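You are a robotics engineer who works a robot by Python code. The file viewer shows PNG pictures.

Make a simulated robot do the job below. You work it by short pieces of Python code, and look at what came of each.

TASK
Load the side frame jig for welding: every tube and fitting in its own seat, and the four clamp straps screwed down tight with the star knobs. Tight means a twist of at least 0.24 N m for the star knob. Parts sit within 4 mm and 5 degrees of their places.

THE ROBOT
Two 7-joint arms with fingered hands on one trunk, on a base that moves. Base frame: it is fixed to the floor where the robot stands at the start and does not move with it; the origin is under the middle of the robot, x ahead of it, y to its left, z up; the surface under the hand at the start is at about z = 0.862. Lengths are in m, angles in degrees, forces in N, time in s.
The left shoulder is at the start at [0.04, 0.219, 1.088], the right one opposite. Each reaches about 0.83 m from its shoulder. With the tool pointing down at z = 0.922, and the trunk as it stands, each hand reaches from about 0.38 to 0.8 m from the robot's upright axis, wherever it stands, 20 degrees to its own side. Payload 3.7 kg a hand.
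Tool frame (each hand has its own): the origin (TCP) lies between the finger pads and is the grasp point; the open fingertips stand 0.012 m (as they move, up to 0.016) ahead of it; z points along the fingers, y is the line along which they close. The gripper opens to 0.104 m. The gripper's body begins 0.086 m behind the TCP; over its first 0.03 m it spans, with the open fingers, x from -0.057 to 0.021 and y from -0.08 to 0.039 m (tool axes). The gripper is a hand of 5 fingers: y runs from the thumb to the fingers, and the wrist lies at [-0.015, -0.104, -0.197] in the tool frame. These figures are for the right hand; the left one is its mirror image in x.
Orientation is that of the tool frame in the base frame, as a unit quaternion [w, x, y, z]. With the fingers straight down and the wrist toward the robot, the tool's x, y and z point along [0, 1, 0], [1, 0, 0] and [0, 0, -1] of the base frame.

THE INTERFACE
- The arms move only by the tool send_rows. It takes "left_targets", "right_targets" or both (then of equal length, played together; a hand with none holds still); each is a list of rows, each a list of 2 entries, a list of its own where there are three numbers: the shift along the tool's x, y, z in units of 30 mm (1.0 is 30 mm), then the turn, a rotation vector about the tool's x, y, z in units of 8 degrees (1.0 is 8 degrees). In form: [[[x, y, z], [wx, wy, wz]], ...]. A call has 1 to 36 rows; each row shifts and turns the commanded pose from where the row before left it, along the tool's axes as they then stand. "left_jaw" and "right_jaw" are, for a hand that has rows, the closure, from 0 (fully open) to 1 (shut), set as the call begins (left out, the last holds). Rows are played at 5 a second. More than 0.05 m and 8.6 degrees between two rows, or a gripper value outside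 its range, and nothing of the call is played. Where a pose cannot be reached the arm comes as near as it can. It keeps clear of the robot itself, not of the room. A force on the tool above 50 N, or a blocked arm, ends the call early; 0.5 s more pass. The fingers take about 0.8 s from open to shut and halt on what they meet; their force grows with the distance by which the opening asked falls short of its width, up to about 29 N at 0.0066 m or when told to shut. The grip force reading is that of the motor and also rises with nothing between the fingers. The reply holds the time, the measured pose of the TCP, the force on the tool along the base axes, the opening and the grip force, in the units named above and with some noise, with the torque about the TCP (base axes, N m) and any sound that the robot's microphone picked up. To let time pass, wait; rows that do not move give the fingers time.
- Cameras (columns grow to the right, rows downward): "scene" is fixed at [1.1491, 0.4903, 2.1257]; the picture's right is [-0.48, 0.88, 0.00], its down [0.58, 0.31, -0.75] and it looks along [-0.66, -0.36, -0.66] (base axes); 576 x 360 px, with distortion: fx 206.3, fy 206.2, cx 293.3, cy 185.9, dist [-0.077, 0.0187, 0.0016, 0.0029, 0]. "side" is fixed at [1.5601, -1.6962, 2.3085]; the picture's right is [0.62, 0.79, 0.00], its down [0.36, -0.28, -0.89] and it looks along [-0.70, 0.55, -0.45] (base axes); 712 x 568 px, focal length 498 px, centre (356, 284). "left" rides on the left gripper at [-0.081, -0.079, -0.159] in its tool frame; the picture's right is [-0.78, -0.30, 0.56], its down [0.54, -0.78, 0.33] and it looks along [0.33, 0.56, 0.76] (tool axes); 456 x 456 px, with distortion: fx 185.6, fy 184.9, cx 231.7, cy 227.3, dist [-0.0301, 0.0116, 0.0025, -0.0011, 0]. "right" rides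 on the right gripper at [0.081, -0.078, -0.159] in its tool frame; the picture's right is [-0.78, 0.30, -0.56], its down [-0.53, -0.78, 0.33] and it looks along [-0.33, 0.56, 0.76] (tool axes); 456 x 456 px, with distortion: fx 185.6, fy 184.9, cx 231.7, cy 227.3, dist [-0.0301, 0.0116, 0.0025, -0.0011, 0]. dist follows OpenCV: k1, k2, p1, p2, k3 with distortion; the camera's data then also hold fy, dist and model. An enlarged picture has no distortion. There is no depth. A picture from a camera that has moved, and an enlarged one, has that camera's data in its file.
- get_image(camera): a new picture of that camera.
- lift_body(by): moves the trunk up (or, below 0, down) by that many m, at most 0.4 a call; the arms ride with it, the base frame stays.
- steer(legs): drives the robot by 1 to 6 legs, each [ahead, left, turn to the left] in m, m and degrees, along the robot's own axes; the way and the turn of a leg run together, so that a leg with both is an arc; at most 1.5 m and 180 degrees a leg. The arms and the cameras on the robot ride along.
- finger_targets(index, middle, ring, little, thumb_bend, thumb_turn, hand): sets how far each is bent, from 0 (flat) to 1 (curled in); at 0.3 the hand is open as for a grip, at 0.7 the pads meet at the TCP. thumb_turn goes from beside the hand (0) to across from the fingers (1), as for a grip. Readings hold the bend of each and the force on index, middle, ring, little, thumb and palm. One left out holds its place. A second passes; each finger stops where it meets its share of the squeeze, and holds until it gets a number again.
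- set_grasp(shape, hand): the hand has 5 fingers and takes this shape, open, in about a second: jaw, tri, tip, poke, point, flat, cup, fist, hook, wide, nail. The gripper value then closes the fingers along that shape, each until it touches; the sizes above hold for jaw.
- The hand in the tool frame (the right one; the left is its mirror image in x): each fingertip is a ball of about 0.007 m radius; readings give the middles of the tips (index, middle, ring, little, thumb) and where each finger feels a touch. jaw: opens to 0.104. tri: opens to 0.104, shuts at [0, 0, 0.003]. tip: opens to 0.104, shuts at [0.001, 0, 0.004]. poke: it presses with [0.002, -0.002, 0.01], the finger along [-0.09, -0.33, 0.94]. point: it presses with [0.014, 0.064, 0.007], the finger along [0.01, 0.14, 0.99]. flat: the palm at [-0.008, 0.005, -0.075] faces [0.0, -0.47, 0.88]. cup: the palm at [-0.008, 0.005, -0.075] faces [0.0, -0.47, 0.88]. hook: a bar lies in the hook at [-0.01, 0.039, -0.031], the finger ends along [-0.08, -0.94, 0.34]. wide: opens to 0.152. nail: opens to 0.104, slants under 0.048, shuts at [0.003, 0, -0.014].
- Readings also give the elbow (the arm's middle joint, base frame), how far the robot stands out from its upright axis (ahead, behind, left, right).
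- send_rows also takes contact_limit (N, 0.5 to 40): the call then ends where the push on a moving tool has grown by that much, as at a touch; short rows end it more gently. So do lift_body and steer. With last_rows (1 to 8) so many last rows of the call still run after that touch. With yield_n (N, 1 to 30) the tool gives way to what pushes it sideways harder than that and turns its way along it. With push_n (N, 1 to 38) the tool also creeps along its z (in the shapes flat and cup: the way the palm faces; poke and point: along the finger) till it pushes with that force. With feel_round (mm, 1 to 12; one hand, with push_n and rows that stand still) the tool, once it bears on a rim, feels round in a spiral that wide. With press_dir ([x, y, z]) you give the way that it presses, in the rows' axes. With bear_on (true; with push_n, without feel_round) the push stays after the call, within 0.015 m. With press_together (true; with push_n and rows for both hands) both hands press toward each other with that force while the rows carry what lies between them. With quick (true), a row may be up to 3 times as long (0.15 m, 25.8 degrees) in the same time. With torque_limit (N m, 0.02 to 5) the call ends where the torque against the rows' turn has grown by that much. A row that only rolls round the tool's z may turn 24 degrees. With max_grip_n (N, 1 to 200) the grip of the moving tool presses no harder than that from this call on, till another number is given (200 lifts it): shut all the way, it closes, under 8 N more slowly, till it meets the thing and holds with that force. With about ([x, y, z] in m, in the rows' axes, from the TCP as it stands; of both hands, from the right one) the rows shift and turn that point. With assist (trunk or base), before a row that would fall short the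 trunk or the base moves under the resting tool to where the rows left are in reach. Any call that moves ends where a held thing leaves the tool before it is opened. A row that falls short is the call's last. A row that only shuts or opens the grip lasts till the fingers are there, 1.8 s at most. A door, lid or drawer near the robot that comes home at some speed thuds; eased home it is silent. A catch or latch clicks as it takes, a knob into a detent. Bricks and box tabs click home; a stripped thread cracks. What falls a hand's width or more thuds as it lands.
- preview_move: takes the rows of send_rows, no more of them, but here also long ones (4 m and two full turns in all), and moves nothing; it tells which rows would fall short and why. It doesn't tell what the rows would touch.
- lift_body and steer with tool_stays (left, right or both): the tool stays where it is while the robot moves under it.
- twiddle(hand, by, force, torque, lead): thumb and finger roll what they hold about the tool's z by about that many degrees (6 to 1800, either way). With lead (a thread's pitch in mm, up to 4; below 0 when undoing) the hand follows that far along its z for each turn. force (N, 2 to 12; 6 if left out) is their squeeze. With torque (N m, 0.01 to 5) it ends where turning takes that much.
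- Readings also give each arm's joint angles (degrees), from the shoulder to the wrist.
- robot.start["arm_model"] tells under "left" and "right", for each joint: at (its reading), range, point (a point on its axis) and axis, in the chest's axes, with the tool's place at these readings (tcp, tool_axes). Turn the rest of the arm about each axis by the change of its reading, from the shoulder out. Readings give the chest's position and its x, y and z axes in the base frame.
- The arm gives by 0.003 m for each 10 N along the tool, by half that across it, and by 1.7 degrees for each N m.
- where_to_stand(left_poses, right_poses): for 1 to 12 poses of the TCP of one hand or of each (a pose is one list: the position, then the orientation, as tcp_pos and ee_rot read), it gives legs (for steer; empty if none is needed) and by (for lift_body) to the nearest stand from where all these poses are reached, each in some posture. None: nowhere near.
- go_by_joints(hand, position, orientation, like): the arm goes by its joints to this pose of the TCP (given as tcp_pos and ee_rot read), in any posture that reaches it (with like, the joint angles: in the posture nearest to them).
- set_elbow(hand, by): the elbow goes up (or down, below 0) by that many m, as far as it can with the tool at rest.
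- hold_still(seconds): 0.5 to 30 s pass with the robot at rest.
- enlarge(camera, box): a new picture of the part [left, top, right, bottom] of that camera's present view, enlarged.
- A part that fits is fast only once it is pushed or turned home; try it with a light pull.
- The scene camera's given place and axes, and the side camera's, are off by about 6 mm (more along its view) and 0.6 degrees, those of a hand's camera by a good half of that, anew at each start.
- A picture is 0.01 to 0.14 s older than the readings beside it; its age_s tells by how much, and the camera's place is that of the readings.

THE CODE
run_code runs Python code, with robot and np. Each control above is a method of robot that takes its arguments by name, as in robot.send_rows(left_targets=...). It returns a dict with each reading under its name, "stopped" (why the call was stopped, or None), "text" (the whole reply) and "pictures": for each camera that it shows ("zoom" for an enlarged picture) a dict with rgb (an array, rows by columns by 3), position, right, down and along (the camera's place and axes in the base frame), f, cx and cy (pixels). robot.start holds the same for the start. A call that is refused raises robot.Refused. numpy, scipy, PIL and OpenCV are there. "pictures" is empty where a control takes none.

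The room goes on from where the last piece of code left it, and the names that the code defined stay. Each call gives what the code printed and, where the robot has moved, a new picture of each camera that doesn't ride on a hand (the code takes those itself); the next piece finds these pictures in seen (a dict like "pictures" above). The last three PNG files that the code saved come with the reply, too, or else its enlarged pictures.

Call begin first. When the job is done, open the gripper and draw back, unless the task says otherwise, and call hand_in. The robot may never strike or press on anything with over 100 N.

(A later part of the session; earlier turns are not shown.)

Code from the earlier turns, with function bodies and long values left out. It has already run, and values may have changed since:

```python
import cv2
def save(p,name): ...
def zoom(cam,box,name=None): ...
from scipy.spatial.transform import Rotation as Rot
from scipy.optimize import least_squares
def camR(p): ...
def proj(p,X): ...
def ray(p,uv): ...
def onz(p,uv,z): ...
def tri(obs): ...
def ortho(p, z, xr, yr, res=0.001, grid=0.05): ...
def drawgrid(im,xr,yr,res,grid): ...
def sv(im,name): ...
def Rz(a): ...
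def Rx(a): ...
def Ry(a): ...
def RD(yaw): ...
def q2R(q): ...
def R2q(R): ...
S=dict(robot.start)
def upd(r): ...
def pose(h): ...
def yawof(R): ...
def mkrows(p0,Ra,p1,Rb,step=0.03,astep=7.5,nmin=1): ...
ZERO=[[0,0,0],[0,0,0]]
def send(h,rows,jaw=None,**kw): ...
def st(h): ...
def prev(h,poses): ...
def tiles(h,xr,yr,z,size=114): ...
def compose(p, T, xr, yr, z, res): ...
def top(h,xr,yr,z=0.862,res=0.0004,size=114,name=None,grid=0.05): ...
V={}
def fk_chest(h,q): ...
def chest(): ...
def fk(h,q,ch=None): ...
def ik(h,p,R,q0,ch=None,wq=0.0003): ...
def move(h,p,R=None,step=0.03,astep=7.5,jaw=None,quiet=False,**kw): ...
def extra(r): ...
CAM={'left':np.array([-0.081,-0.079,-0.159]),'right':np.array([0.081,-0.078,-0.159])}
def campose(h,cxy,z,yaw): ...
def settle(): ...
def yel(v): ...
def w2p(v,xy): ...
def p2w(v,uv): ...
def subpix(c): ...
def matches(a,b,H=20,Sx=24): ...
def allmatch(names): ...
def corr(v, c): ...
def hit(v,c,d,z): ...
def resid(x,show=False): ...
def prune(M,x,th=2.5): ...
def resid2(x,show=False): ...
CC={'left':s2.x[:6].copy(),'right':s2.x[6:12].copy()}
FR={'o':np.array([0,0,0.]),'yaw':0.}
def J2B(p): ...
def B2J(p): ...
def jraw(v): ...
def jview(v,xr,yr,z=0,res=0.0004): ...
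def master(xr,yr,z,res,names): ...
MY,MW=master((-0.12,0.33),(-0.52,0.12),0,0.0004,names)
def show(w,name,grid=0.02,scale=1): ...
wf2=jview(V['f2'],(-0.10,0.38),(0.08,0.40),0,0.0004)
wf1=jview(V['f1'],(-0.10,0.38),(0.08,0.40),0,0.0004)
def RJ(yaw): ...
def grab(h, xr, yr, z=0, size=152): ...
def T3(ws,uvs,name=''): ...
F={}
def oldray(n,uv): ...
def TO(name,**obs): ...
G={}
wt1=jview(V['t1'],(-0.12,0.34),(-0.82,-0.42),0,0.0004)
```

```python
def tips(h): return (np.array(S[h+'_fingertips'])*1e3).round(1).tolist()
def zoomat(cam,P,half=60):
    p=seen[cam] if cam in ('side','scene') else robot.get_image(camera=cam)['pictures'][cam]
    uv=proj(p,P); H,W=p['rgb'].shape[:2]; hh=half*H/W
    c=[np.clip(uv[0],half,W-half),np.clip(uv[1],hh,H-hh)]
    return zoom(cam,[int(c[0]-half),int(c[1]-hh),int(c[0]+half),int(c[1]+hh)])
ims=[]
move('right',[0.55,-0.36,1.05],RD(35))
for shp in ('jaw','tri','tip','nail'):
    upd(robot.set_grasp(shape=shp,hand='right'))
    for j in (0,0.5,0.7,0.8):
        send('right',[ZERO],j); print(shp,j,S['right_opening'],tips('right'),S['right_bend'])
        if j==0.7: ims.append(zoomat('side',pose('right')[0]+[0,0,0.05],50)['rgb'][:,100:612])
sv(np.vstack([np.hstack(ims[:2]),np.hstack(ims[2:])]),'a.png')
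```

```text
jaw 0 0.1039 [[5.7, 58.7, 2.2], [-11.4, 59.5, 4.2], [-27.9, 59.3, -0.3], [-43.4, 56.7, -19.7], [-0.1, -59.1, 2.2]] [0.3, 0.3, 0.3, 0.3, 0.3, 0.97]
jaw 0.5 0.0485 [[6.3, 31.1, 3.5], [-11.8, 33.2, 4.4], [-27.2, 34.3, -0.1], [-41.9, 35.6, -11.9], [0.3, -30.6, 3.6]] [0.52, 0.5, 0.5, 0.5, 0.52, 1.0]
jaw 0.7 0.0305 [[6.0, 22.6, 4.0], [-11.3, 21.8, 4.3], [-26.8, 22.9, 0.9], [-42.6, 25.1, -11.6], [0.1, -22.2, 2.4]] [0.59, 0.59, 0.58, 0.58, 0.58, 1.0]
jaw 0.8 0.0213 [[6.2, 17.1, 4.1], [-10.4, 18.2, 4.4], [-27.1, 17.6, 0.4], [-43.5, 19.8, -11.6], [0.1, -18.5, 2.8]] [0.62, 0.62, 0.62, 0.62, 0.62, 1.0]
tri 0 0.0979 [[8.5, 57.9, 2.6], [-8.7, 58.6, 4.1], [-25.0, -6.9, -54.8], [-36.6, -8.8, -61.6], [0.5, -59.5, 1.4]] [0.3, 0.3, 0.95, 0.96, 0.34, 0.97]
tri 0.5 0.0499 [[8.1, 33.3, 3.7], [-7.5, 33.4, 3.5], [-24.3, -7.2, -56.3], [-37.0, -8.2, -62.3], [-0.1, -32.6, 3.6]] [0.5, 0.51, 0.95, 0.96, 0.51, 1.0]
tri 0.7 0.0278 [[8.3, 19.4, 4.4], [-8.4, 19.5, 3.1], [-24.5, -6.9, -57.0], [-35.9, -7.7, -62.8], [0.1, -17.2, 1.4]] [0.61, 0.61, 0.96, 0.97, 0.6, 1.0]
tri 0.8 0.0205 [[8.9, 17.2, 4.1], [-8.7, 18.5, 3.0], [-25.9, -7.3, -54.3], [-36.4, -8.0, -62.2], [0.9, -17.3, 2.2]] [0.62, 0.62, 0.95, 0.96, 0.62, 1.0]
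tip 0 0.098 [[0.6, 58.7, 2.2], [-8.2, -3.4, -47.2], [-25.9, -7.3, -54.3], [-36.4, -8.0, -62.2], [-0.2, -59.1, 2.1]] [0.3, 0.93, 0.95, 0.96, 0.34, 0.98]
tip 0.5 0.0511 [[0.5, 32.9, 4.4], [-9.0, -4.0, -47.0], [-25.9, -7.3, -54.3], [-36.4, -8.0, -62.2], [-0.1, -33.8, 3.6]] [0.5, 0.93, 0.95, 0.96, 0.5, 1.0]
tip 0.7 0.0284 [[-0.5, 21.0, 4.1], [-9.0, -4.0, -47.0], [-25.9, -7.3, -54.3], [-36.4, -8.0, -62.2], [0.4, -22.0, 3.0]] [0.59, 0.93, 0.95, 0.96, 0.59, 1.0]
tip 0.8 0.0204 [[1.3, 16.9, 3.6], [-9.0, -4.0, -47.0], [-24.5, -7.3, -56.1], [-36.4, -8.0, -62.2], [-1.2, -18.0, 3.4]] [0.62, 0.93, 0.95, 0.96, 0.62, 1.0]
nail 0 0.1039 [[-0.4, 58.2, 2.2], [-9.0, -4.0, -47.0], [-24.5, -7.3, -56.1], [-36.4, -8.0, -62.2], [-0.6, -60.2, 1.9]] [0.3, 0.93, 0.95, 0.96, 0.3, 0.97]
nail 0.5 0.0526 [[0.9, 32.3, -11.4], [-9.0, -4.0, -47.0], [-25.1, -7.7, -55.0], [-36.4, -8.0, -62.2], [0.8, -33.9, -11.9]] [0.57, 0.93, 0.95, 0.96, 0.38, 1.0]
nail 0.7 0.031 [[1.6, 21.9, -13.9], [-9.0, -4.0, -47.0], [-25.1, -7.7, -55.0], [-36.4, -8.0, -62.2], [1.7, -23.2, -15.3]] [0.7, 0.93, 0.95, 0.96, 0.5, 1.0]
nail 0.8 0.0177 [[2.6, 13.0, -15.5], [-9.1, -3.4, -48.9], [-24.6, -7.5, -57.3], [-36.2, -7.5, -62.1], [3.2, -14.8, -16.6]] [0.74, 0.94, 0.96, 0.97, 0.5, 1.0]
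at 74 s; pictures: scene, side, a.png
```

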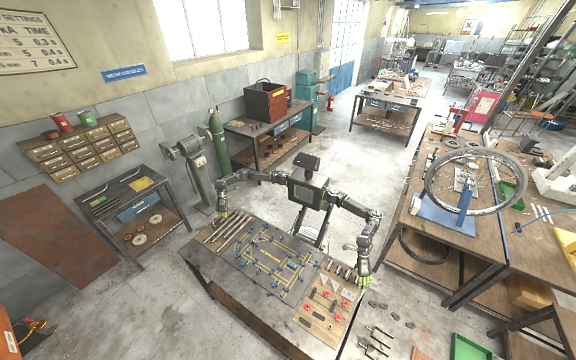

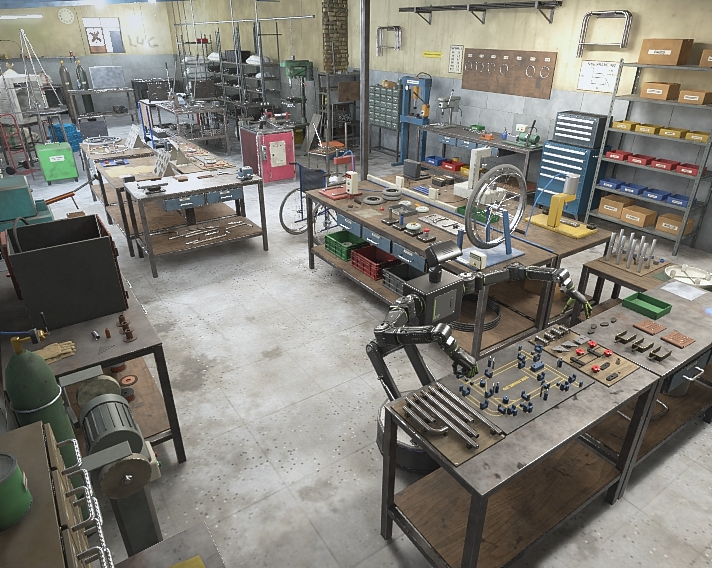

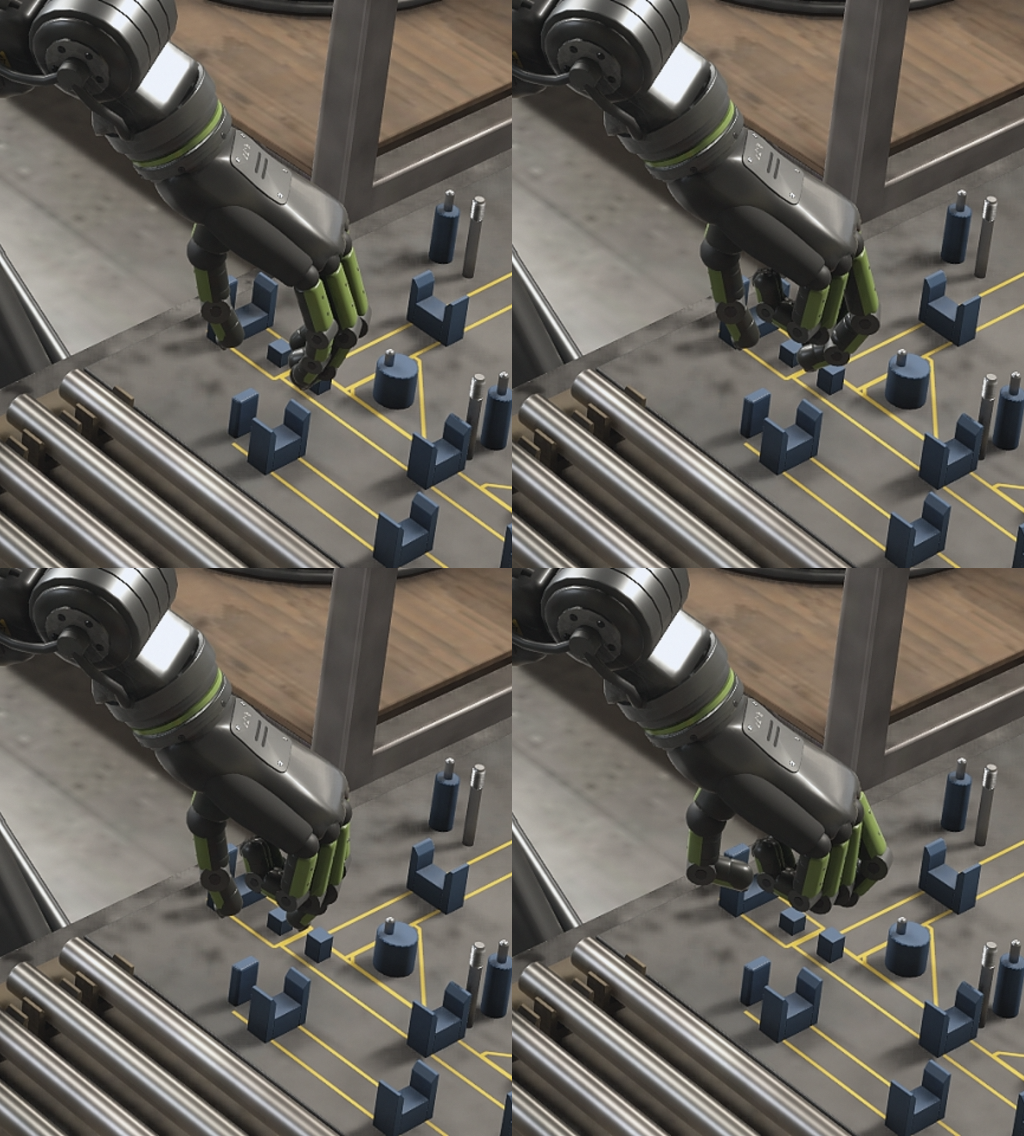

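```python
upd(robot.set_grasp(shape='tri',hand='right'))
move('right',[0.56,-0.12,1.15],RD(0),jaw=0.7)
Rl=Rx(-25)@RD(-60)
pl=np.array([0.60,0.12,1.06])
print(Rl@np.array([0.33,0.56,0.76]), pl+Rl@CAM['left'])
print(prev('left',[([0.55,0.35,1.1],RD(-30)),(pl,Rl)]))
```

```text
[ 0.5658 -0.6112 -0.5536] [0.4904 0.2125 1.1923]
every row is in reach
left fingertips at the last pose, as now bent (base frame): [[0.622, 0.069, 1.081], [0.637, 0.076, 1.076], [0.652, 0.084, 1.077], [0.664, 0.101, 1.09], [0.569, 0.164, 1.037]]
at 77 s; pictures: scene, side
```

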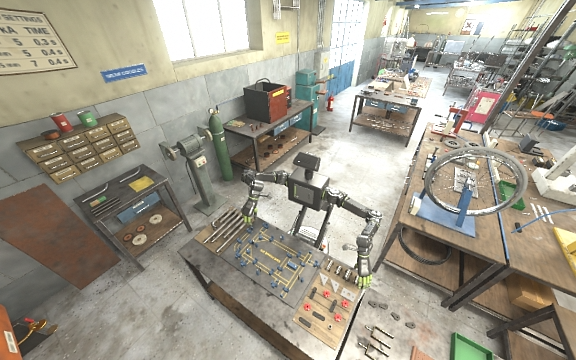

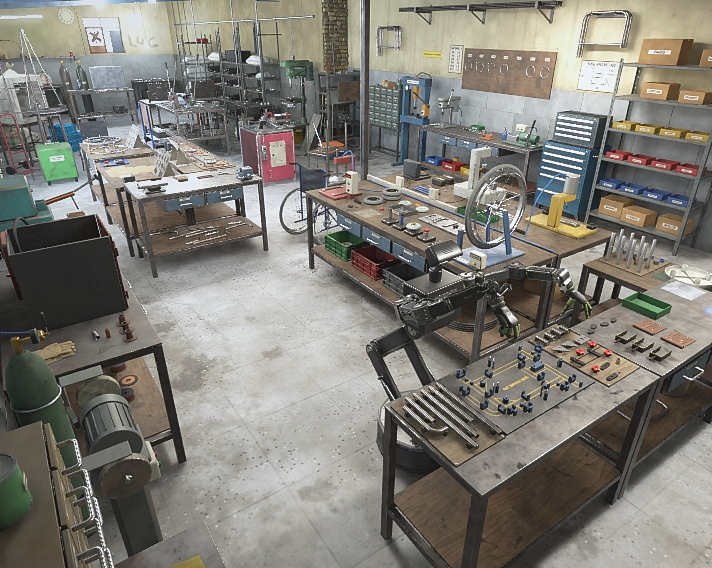

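```python
move('left',[0.55,0.35,1.1],RD(-30)); move('left',pl,Rl); settle()
def fixcam(p,h):
    Rm=camR(p); v=dict(position=np.array(p['position']),Rcam=Rm); o,Rw=corr(v,CC[h])
    return dict(p,position=o,right=Rw[:,0],down=Rw[:,1],along=Rw[:,2])
def planeview(p,O,ex,ey,xr,yr,res=0.00025,grid=0.01):
    xs=np.arange(xr[0],xr[1],res); ys=np.arange(yr[0],yr[1],res)
    X=O+xs[None,:,None]*ex+ys[:,None,None]*ey
    uv=proj(p,X).astype(np.float32); im=np.ascontiguousarray(cv2.remap(np.asarray(p['rgb']).astype(np.uint8),uv[...,0],uv[...,1],cv2.INTER_CUBIC))
    if grid:
        for x in np.arange(np.ceil(xr[0]/grid)*grid,xr[1],grid):
            for y in np.arange(np.ceil(yr[0]/grid)*grid,yr[1],grid):
                o=abs(x)<1e-6 and abs(y)<1e-6
                cv2.drawMarker(im,(int(round((x-xr[0])/res)),int(round((y-yr[0])/res))),(255,0,0) if o else (0,255,255),cv2.MARKER_CROSS,9 if o else 3,1)
    return im
ims=[]
for shp,j in (('tri',0.75),('tip',0.75),('nail',0.75),('nail',0.55)):
    if S['right_shape']!=shp: upd(robot.set_grasp(shape=shp,hand='right'))
    send('right',[ZERO],j); P,R=pose('right')
    z=fixcam(zoomat('left',P+[0,0,0.03],55),'left')
    ims.append(planeview(z,P,-R[:,1],R[:,2],(-0.07,0.07),(-0.09,0.03))); print(S['right_opening'],tips('right'))
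sv(np.vstack([np.hstack(ims[:2]),np.hstack(ims[2:])]),'a.png')
```

```text
0.0259 [[7.9, 19.3, 4.2], [-9.6, 19.9, 4.3], [-25.0, -7.0, -54.7], [-36.1, -7.9, -62.9], [0.3, -18.3, 1.9]]
0.0226 [[-0.6, 17.4, 3.6], [-8.2, -4.0, -46.9], [-24.0, -7.0, -55.8], [-36.1, -7.9, -62.9], [0.3, -18.6, 3.0]]
0.0253 [[1.7, 18.5, -13.8], [-9.0, -3.7, -46.4], [-25.7, -6.8, -56.6], [-36.1, -7.9, -62.9], [1.7, -21.2, -14.7]]
0.0459 [[1.0, 31.3, -12.8], [-9.0, -3.7, -46.4], [-25.6, -7.5, -55.3], [-36.9, -8.1, -62.4], [1.3, -31.1, -14.0]]
at 89 s; pictures: scene, side, a.png
```

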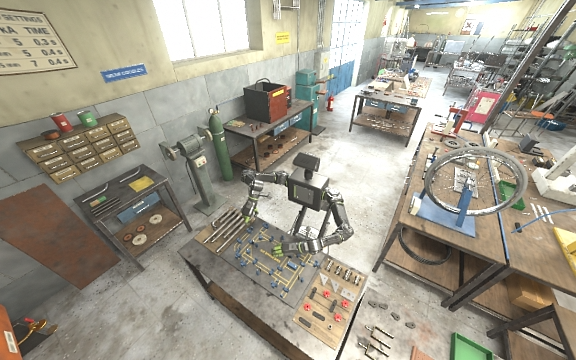

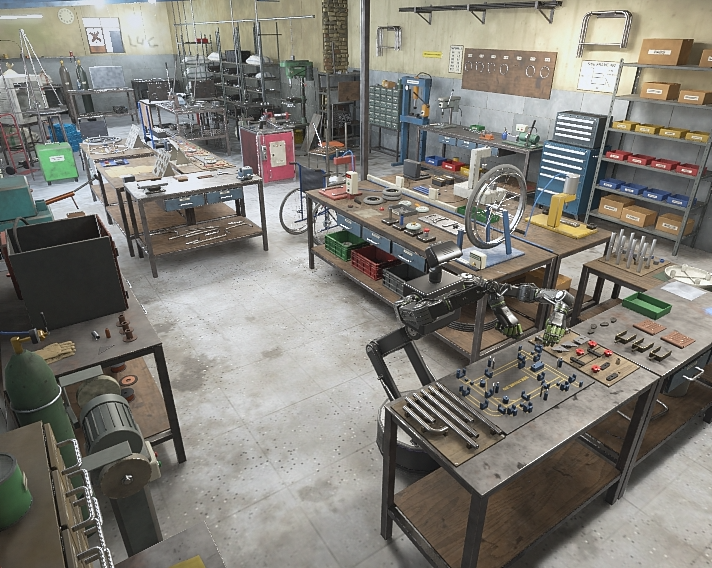

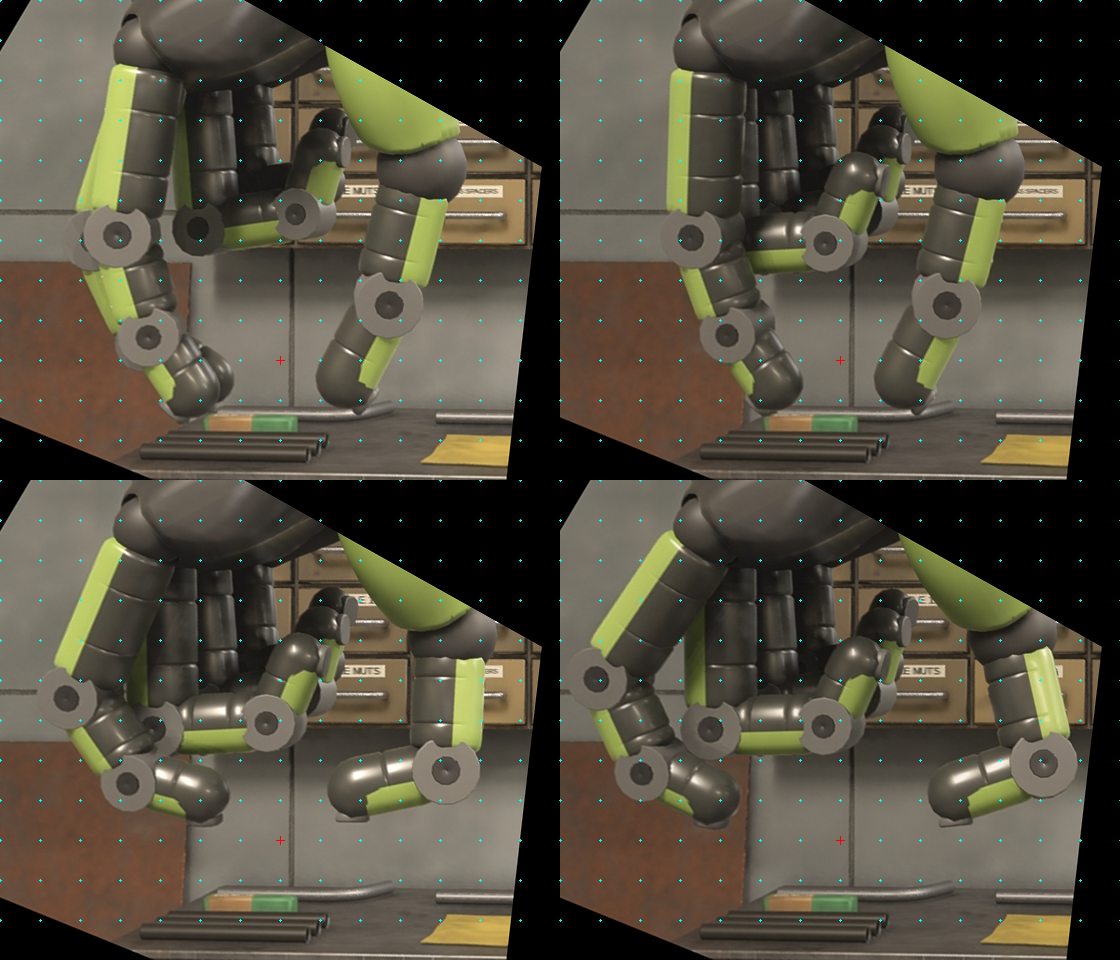

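```python
MYn=np.nan_to_num(MY).astype(np.float32)
MPTS=cv2.goodFeaturesToTrack(MYn,300,0.05,14,blockSize=11)[:,0].astype(int)
Mbad=np.isnan(MY)
def register(v,verbose=True,H=18,Sx=22):
    v['dc']=np.zeros(6)
    for it in range(2):
        w=jview(v,MW['xr'],MW['yr'],0,0.0004); y,b=yel(w); D=[];Pm=[]
        for u,v_ in MPTS:
            K=H+Sx
            if min(u,v_)<K or u+K>=y.shape[1] or v_+K>=y.shape[0]: continue
            if y[v_-K:v_+K+1,u-K:u+K+1].max()<0.5: continue
            T=MYn[v_-H:v_+H+1,u-H:u+H+1]
            # need a true corner / junction away from line ends at blocks
            if Mbad[v_-H//2:v_+H//2+1,u-H//2:u+H//2+1].any(): continue
            c=cv2.matchTemplate(y[v_-K:v_+K+1,u-K:u+K+1],T,cv2.TM_CCOEFF_NORMED)
            s_,m,_=subpix(c)
            if s_ is None or m<0.88: continue
            q=np.array([u,v_])+s_-Sx; qi=np.round(q).astype(int)
            if b[qi[1]-H//2:qi[1]+H//2+1,qi[0]-H//2:qi[0]+H//2+1].any(): continue
            D.append(w['Rcam']@ray(w,q)); Pm.append(p2w(MW,(u,v_)))
        if len(D)<2:
            if verbose: print('register: too few',len(D))
            return None
        D=np.array(D);Pm=np.array(Pm)
        def f(dc):
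            o,Rw=corr(v,CC[v['hand']]+dc); o=B2J(o); Dd=D@(Rz(FR['yaw']).T@Rw).T
            e=((o+Dd*(-o[2]/Dd[:,2])[:,None])[:,:2]-Pm)*1e3
            return np.r_[e.ravel()/0.2,dc[:3]/1.5,dc[3:]/0.12]
        s_=least_squares(f,v['dc'],loss='cauchy',f_scale=2.0); v['dc']=s_.x
    e0=f(np.zeros(6))[:-6].reshape(-1,2)*0.2; e1=s_.fun[:-6].reshape(-1,2)*0.2
    v['err']=np.median(e0,0)*1e-3
    if verbose: print('register n=%d'%len(D),'apparent-true mm',np.median(e0,0).round(2),'rms after',np.median(np.abs(e1)).round(2),'dc',v['dc'].round(2))
    return v
for n in ('t3','t1','t2'): register(V[n])
move('left',[0.55,0.35,1.1],RD(-30)); move('left',[0.45,0.42,1.12],RD(0))
upd(robot.set_grasp(shape='tri',hand='right'))
def jpose(h):
    p,R=pose(h); return B2J(p),Rz(FR['yaw']).T@R
def jst(h):
    p,R=jpose(h); print(h,'t=%.0f'%S['clock'],'J',(p*1e3).round(1),'yaw %.1f'%yawof(R),'z',R[:,2].round(3),'F',S[h+'_wrist_force'],'T',S[h+'_torque'],'open',S[h+'_opening'],'grip',S[h+'_grip_force'],'ff',S[h+'_finger forces'],'stop:',S['stopped'])
def jmove(h,p,R=None,**kw): return move(h,J2B(p),None if R is None else Rz(FR['yaw'])@R,**kw)
def jprev(h,poses): return prev(h,[(J2B(p),Rz(FR['yaw'])@R) for p,R in poses]).split('\n'+h+' fingertips')[0]
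for pp in ([0.15,-0.3,0.13],[0.13,-0.395,0.03],[0.1,-0.54,0.02],[0.055,-0.584,0.02],[0.09,-0.628,0.02],[0.1,-0.672,0.02],[0.02,-0.716,0.02],[0.07,-0.76,0.02],[0.11,-0.467,0.03]): print(pp,jprev('right',[(pp,RD(90))]))
```

```text
register n=37 apparent-true mm [ 1.27 -0.61] rms after 0.09 dc [-1.03 -0.22 -1.84  0.03  0.01  0.07]
register n=38 apparent-true mm [-0.42  0.41] rms after 0.02 dc [ 0.41  0.39  0.39  0.06 -0.   -0.04]
register: too few 0
[0.15, -0.3, 0.13] every row is in reach
[0.13, -0.395, 0.03] every row is in reach
[0.1, -0.54, 0.02] every row is in reach
[0.055, -0.584, 0.02] every row is in reach
[0.09, -0.628, 0.02] every row is in reach
[0.1, -0.672, 0.02] every row is in reach
[0.02, -0.716, 0.02] every row is in reach
[0.07, -0.76, 0.02] right hand would fall short: row 4 (row 4: the arm is stretched; short by 0.03 m and 5.0 degrees; no clear posture reaches the last pose from here; it does with the base 0.1 m ahead and 0.0 to the left; it does with the tool turned by [-2.0, -30.0, 0.0] degrees about the base axes; with assist the robot looks for a place from which the rows are in reach)
[0.11, -0.467, 0.03] every row is in reach
at 94 s; pictures: scene, side
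```

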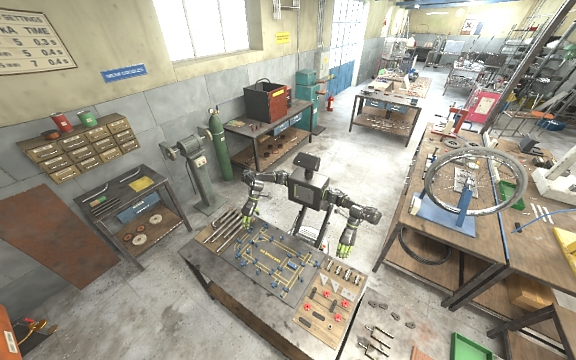

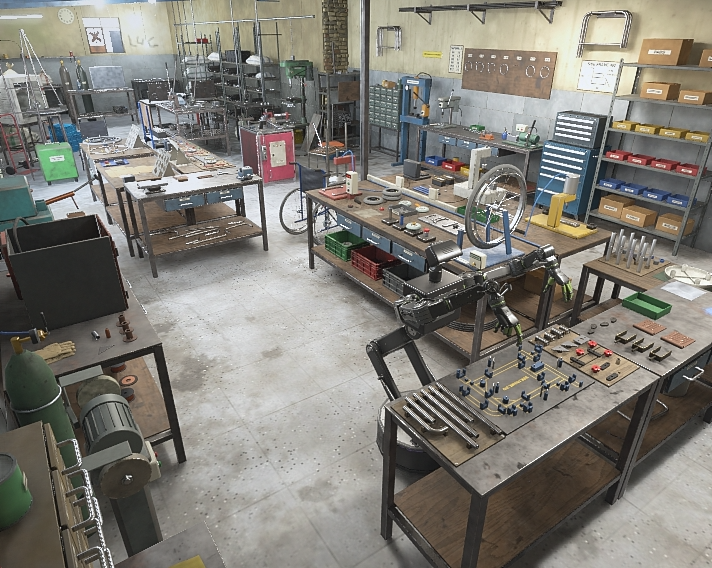

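```python
def fine(h,p,R,tol=0.0005,atol=0.25,n=4):
    p=np.array(p,float)
    for i in range(n):
        p0,Ra=jpose(h)
        if np.linalg.norm(p0-p)<tol and np.degrees(Rot.from_matrix(Ra.T@R).magnitude())<atol: break
        jmove(h,p,R); settle()
def goto(h,p,R,**kw):
    jmove(h,p,R,**kw); settle(); fine(h,p,R)
goto('right',[0.06,-0.25,0.13],RD(70),jaw=0.7); jst('right')
v=grab('right',(-0.1,0.3),(-0.5,0.0)); register(v); V['r6']=v
goto('right',[0.06,-0.25,0.03],RD(70)); jst('right')
jmove('right',[0.06,-0.25,0.004],RD(70),step=0.002,contact_limit=2); jst('right'); print(tips('right'))
jmove('right',[0.06,-0.25,0.13],RD(70))
goto('right',[0.10,-0.40,0.12],RD(90)); jst('right')
v=grab('right',(-0.1,0.3),(-0.7,-0.2)); register(v); V['r7']=v
w=jview(v,(-0.12,0.34),(-0.72,-0.22),0.017,0.0004); show(w,'a.png',0.05)
```

```text
right t=100 J [  57.3 -251.9  131.6] yaw 70.2 z [-0.005 -0.005 -1.   ] F [0.4, 0.1, -0.9] T [0.01, -0.02, -0.02] open 0.0323 grip 0.0 ff [0.0, 0.1, 0.0, 0.0, 0.0, 0.1] stop: None
register n=83 apparent-true mm [1.63 0.42] rms after 0.04 dc [-0.6   0.12 -0.12 -0.01 -0.13  0.09]
right t=106 J [  61.8 -251.9   29.5] yaw 70.0 z [-0.    -0.002 -1.   ] F [-0.5, -0.2, -0.8] T [0.02, -0.02, 0.02] open 0.0323 grip 0.1 ff [0.0, 0.0, 0.0, 0.0, 0.0, 0.0] stop: None
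NOTE: stopped in row 11 (right hand): the force on the tool changed by as much as was asked; the commanded pose now lies on the row's line, as far along as the tool got
right t=109 J [  60.3 -250.    13.8] yaw 70.2 z [-0.001  0.008 -1.   ] F [-0.7, 0.4, 0.0] T [0.01, 0.02, 0.0] open 0.0328 grip 0.0 ff [0.0, 0.0, 0.0, 0.0, 0.2, 0.0] stop: stopped in row 11 (right hand): the force on the tool changed by as much as was asked; the commanded pose now lies on the row's line, as far along as the tool got
[[8.0, 22.0, 4.7], [-9.1, 22.4, 4.2], [-25.6, -7.5, -55.3], [-35.9, -8.9, -62.0], [0.5, -23.5, 3.0]]
right t=117 J [  98.9 -400.7  120.7] yaw 89.7 z [ 0.006  0.002 -1.   ] F [0.0, 0.4, 0.1] T [0.0, -0.01, -0.02] open 0.0306 grip 0.1 ff [0.0, 0.1, 0.0, 0.1, 0.0, 0.1] stop: None
register n=79 apparent-true mm [ 1.1  -1.36] rms after 0.06 dc [-0.29 -1.32 -1.69  0.   -0.01 -0.  ]
at 117 s; pictures: scene, side, a.png
```

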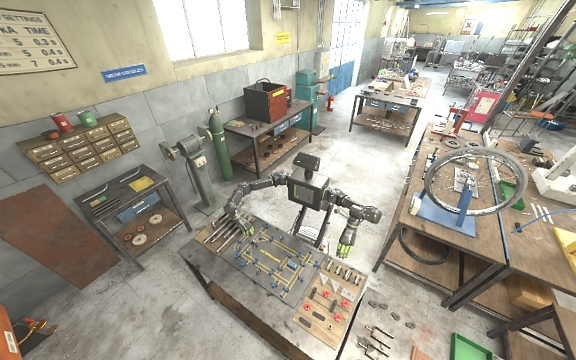

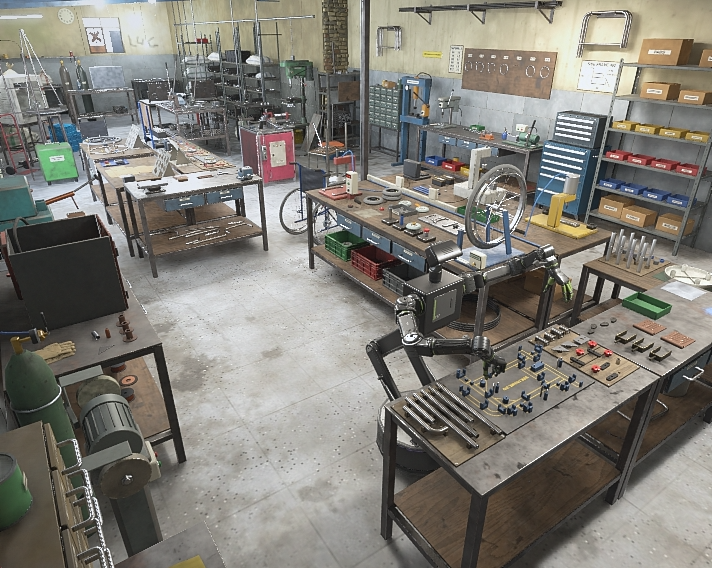

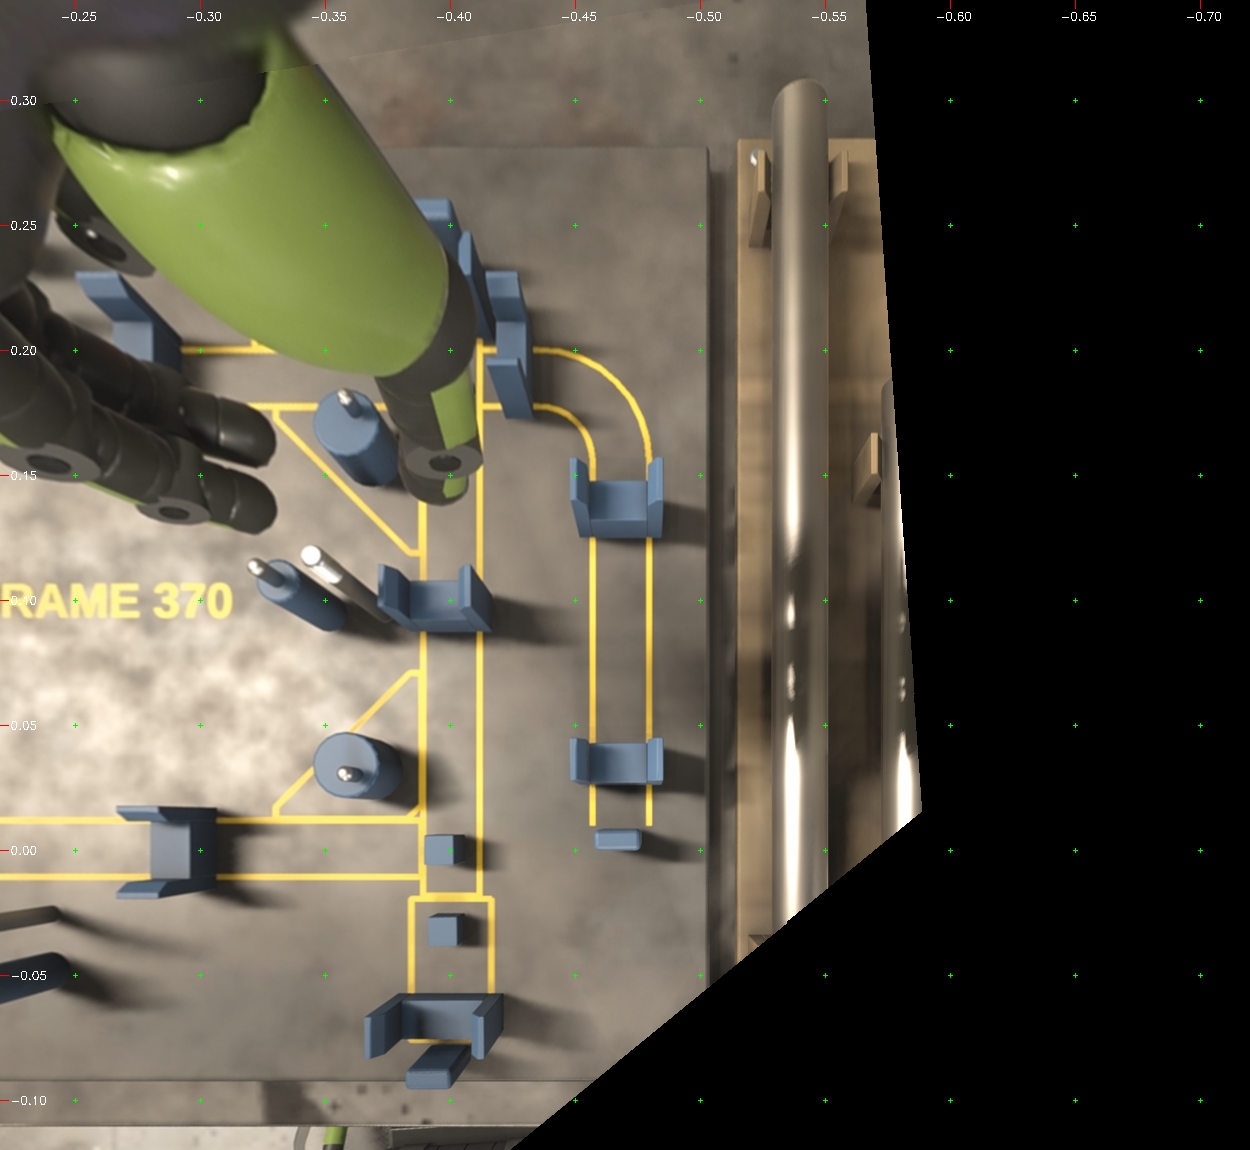

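```python
def rel(h,d,w=(0,0,0),n=1,jaw=None,tail=0,**kw):
    # shift d (m) and turn w (deg), both in jig axes, from the commanded pose
    p,R=jpose(h); R1=Rot.from_rotvec(np.radians(w)).as_matrix()@R
    rows=mkrows(p,R,p+np.array(d,float),R1,nmin=n)+[ZERO]*tail
    r=send(h,rows,jaw,**kw); ex=extra(r)
    if ex: print('NOTE:',ex)
    return r
def pr(h):
    p,R=jpose(h); print((p*1e3).round(1),np.degrees(Rot.from_matrix(R@RD(90).T).as_rotvec()).round(2),S[h+'_joint angles'],np.array(S['chest position']))
for i in range(4): send('right',[ZERO]); pr('right'); settle(); pr('right')
print()
for d in [0.0005]*6+[-0.0005]*6: rel('right',[d,0,0]); settle(); pr('right')
```

```text
[  99.  -400.8  120.7] [ 0.13 -0.34 -0.31] [89.9, 38.7, -70.8, 67.3, 113.1, -86.2, -54.8] [0.0019 0.0005 1.0868]
[  99.  -400.8  120.8] [ 0.13 -0.34 -0.31] [89.9, 38.7, -70.8, 67.3, 113.1, -86.2, -54.8] [0.0019 0.0005 1.0868]
[  99.  -400.8  120.8] [ 0.13 -0.34 -0.31] [89.9, 38.7, -70.8, 67.3, 113.1, -86.2, -54.8] [0.0019 0.0005 1.0868]
[  99.  -400.7  120.8] [ 0.13 -0.34 -0.31] [89.9, 38.7, -70.8, 67.3, 113.1, -86.2, -54.8] [0.0019 0.0005 1.0868]
[  99.  -400.7  120.8] [ 0.13 -0.34 -0.31] [89.9, 38.7, -70.8, 67.3, 113.1, -86.2, -54.8] [0.0019 0.0005 1.0868]
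[  99.  -400.7  120.8] [ 0.13 -0.34 -0.31] [89.9, 38.7, -70.8, 67.3, 113.1, -86.2, -54.8] [0.0019 0.0005 1.0868]
[  99.  -400.7  120.8] [ 0.13 -0.34 -0.31] [89.9, 38.7, -70.8, 67.3, 113.1, -86.2, -54.8] [0.0019 0.0005 1.0868]
[  99.  -400.7  120.8] [ 0.13 -0.34 -0.31] [89.9, 38.7, -70.8, 67.3, 113.1, -86.2, -54.8] [0.0019 0.0005 1.0868]

[ 100.1 -399.8  120.3] [ 0.13 -0.34 -0.31] [89.9, 38.6, -70.8, 67.1, 113.1, -86.3, -54.9] [0.0019 0.0005 1.0868]
[ 102.3 -400.4  121.8] [ 0.13 -0.34 -0.31] [89.9, 38.4, -70.8, 66.7, 113.0, -86.3, -55.1] [0.0019 0.0005 1.0868]
[ 102.2 -400.4  121.8] [ 0.13 -0.34 -0.31] [89.9, 38.4, -70.8, 66.7, 113.0, -86.3, -55.0] [0.0019 0.0005 1.0868]
[ 102.4 -401.5  120.3] [ 0.13 -0.34 -0.31] [90.0, 38.3, -70.7, 66.4, 113.0, -86.4, -55.2] [0.0019 0.0005 1.0868]
[ 102.6 -401.2  120.3] [ 0.13 -0.34 -0.31] [90.0, 38.2, -70.7, 66.3, 113.0, -86.4, -55.2] [0.0019 0.0005 1.0868]
[ 103.9 -400.9  120.4] [ 0.13 -0.34 -0.31] [90.0, 38.1, -70.7, 66.0, 113.0, -86.5, -55.4] [0.0019 0.0005 1.0868]
[ 103.8 -400.9  120.4] [ 0.13 -0.34 -0.31] [90.0, 38.1, -70.7, 66.0, 113.0, -86.5, -55.4] [0.0019 0.0005 1.0868]
[ 103.3 -400.   120. ] [ 0.13 -0.34 -0.31] [90.0, 38.2, -70.7, 66.2, 113.0, -86.5, -55.3] [0.0019 0.0005 1.0868]
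[ 102.4 -400.   120.1] [ 0.13 -0.34 -0.31] [89.9, 38.3, -70.7, 66.5, 113.0, -86.5, -55.2] [0.0019 0.0005 1.0868]
[ 101.2 -400.6  120.3] [ 0.13 -0.34 -0.31] [89.9, 38.5, -70.7, 66.7, 113.0, -86.4, -55.1] [0.0019 0.0005 1.0868]
[ 101.9 -401.3  120.7] [ 0.13 -0.34 -0.31] [89.8, 38.6, -70.6, 66.9, 113.0, -86.4, -55.0] [0.0019 0.0005 1.0868]
[ 101.9 -401.2  120.8] [ 0.13 -0.34 -0.31] [89.9, 38.6, -70.6, 66.9, 113.0, -86.4, -55.0] [0.0019 0.0005 1.0868]
at 131 s; pictures: scene, side
```

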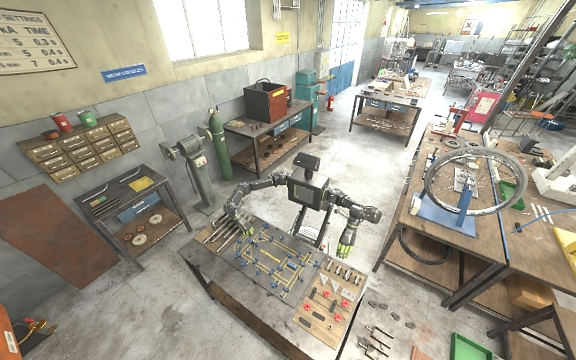

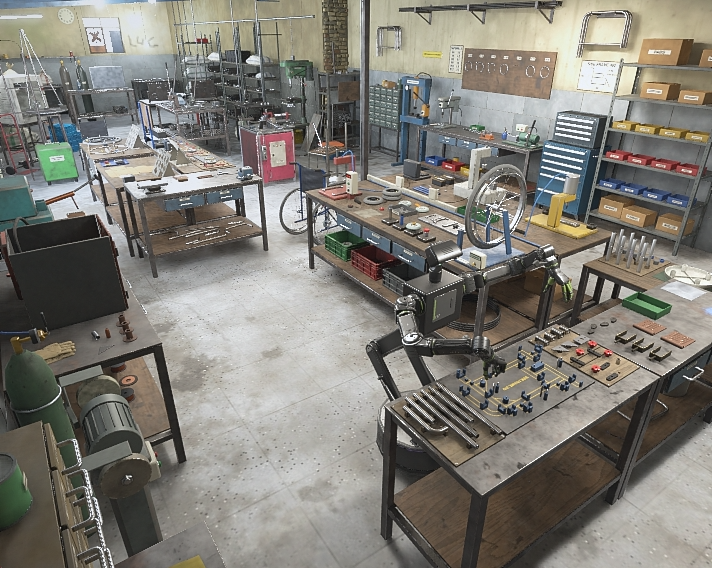

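```python
def quick(h,c,half=0.05,size=114):
    return grab(h,(c[0]-half,c[0]+half),(c[1]-half,c[1]+half),0,size)
for d in [0,0.001,0.001,0.001,-0.001,-0.001,-0.001,0.0003,0.0003,0.0003]:
    if d: rel('right',[d,0,0]); settle()
    v=quick('right',(0.04,-0.37),0.05,152); register(v,False)
    o,Rw=corr(v,CC['right']+v['dc']); o0,_=corr(v,CC['right'])
    print(d,(jpose('right')[0]*1e3).round(1),'err',(v['err']*1e3).round(2),'dcam',((o-o0)*1e3).round(2),v['dc'][3:].round(2))
```

```text
0 [ 101.9 -401.2  120.8] err [1.77 1.22] dcam [-1.75 -1.43  0.4 ] [ 0.03 -0.02 -0.02]
0.001 [ 102.1 -400.9  120.8] err [1.77 1.27] dcam [-1.71 -1.41  0.41] [ 0.03 -0.03 -0.02]
0.001 [ 102.  -400.8  120.7] err [0.93 1.91] dcam [-1.29 -1.66  0.74] [-0.1  -0.02  0.05]
0.001 [ 102.3 -400.6  119.1] err [1.3  1.42] dcam [-1.27 -1.06 -0.34] [-0.01 -0.02  0.02]
-0.001 [ 103.2 -400.2  119.5] err [-0.5   1.55] dcam [ 0.17 -1.29 -0.55] [-0.02  0.05 -0.02]
-0.001 [  99.8 -400.8  118.9] err [0.89 0.8 ] dcam [-1.11 -0.93  0.88] [-0.04 -0.03 -0.01]
-0.001 [  99.7 -401.3  119.9] err [1.24 0.42] dcam [-1.38 -1.14  0.87] [ 0.05 -0.   -0.01]
0.0003 [ 100.  -400.9  119.9] err [1.24 0.42] dcam [-1.33 -1.1   0.93] [ 0.04 -0.02 -0.01]
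0.0003 [  99.9 -400.9  119.9] err [1.24 0.48] dcam [-1.32 -1.17  0.91] [ 0.05 -0.01 -0.01]
0.0003 [ 100.6 -400.9  119.1] err [1.19 0.3 ] dcam [-1.09 -0.34  0.25] [ 0.01 -0.03 -0.01]
at 140 s; pictures: scene, side, 393_zoom.png, 397_zoom.png, 401_zoom.png
```

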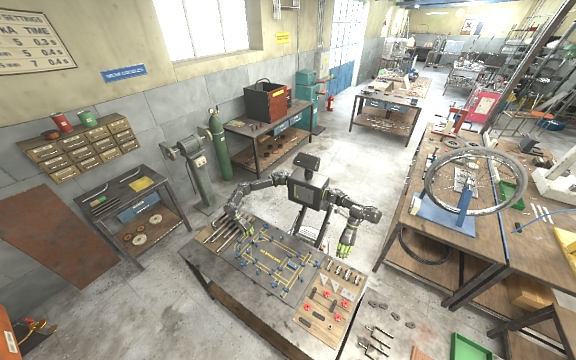

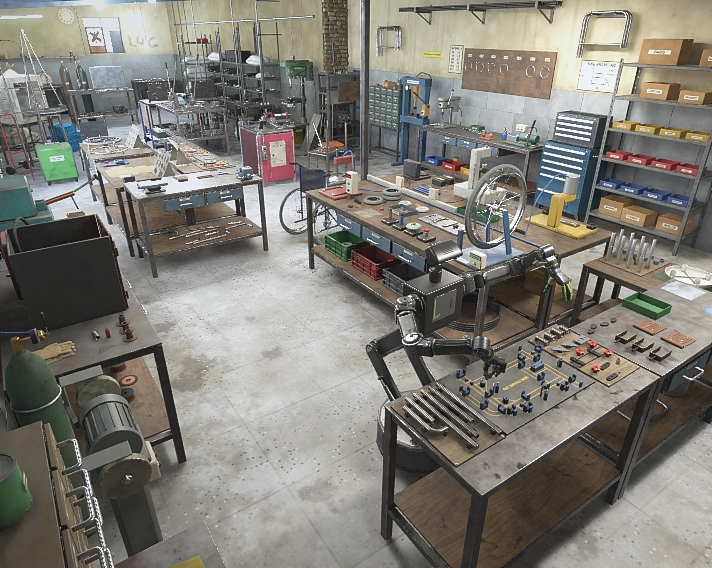

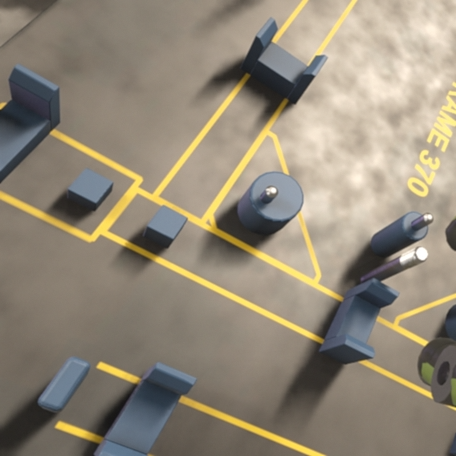

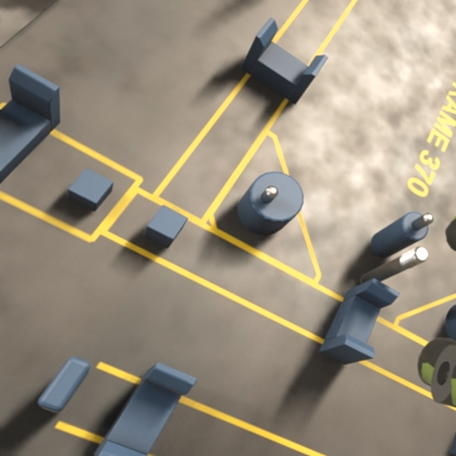

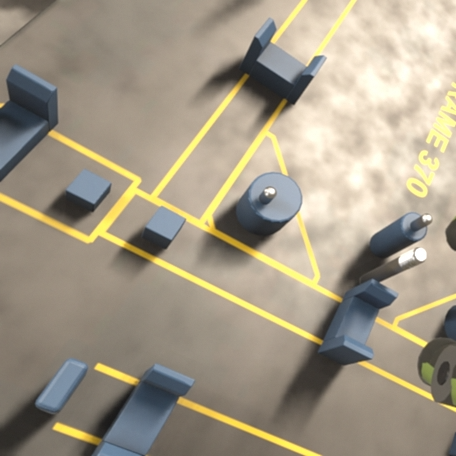

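```python
EST={}
def reset(h,vp=1.0,vr=0.06):
    p,R=jpose(h); EST[h]=dict(p=p,R=R,vp=vp,vr=vr)
def blend(h):
    e=EST[h]; p,R=jpose(h)
    k=e['vp']/(e['vp']+1.0); e['p']=e['p']+k*(p-e['p']); e['vp']*=1-k
    k=e['vr']/(e['vr']+0.06); w=Rot.from_matrix(e['R'].T@R).as_rotvec(); e['R']=e['R']@Rot.from_rotvec(k*w).as_matrix(); e['vr']*=1-k
for h in ('left','right'): reset(h)
def go(h,p=None,R=None,step=0.03,astep=7.5,jaw=None,tail=1,free=True,nmin=1,**kw):
    e=EST[h]; p=e['p'].copy() if p is None else np.array(p,float); R=e['R'] if R is None else R
    rows=mkrows(e['p'],e['R'],p,R,step,astep,nmin); n=len(rows); rows=rows+[ZERO]*tail
    p0=e['p'].copy(); d=np.linalg.norm(p-p0); a=np.degrees(Rot.from_matrix(e['R'].T@R).magnitude())
    for i in range(0,len(rows),36):
        r=send(h,rows[i:i+36],jaw,**kw); ex=extra(r)
        if ex: print('NOTE:',ex[:400])
        bad=bool(r['stopped']) or 'short' in ex
        if bad: break
    if bad:
        pm,Rm=jpose(h)
        if 'short' in ex or a>1 or d<1e-6 or 'lies on the row' not in ex: reset(h)
        else: u=(p-p0)/d; e['p']=p0+u*((pm-p0)@u)
        return False
    e['p']=p;e['R']=R; e['vp']+=(d*4)**2+0.02+(a*0.01)**2; e['vr']+=(a*0.004)**2+0.001
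    if free and (d>0.002 or a>0.5): blend(h)
    return True
def gorel(h,d,w=None,**kw):
    e=EST[h]; return go(h,e['p']+np.array(d,float),None if w is None else Rot.from_rotvec(np.radians(w)).as_matrix()@e['R'],**kw)
def RT(yaw,tilt=0,pitch=0):
    # tilt>0 raises the finger side (wrist leans further to the thumb side); pitch about tool y
    return RD(yaw)@Rx(tilt)@Ry(pitch)
print(RT(90,10)[:,1], RT(90,10)[:,2])
go('right',[0.1003,-0.5396,0.10],RD(90)); go('right',[0.1003,-0.5396,0.065],RD(90)); jst('right'); print(EST['right']['p'])
v=grab('right',(-0.1,0.3),(-0.65,-0.33)); register(v); 
w=jview(v,(-0.10,0.32),(-0.68,-0.38),0.017,0.0004); show(w,'a.png',0.02)
```

```text
[ 0.      0.9848 -0.1736] [-0.     -0.1736 -0.9848]
right t=143 J [  99.  -539.2   66.4] yaw 90.1 z [ 0.    -0.004 -1.   ] F [0.2, -0.6, -1.1] T [-0.01, 0.0, 0.0] open 0.0306 grip 0.1 ff [0.1, 0.1, 0.0, 0.0, 0.0, 0.0] stop: None
[ 0.0998 -0.5394  0.0655]
register n=46 apparent-true mm [1.28 1.68] rms after 0.12 dc [-1.22  0.01 -1.68 -0.1  -0.03 -0.03]
at 143 s; pictures: scene, side, a.png
```

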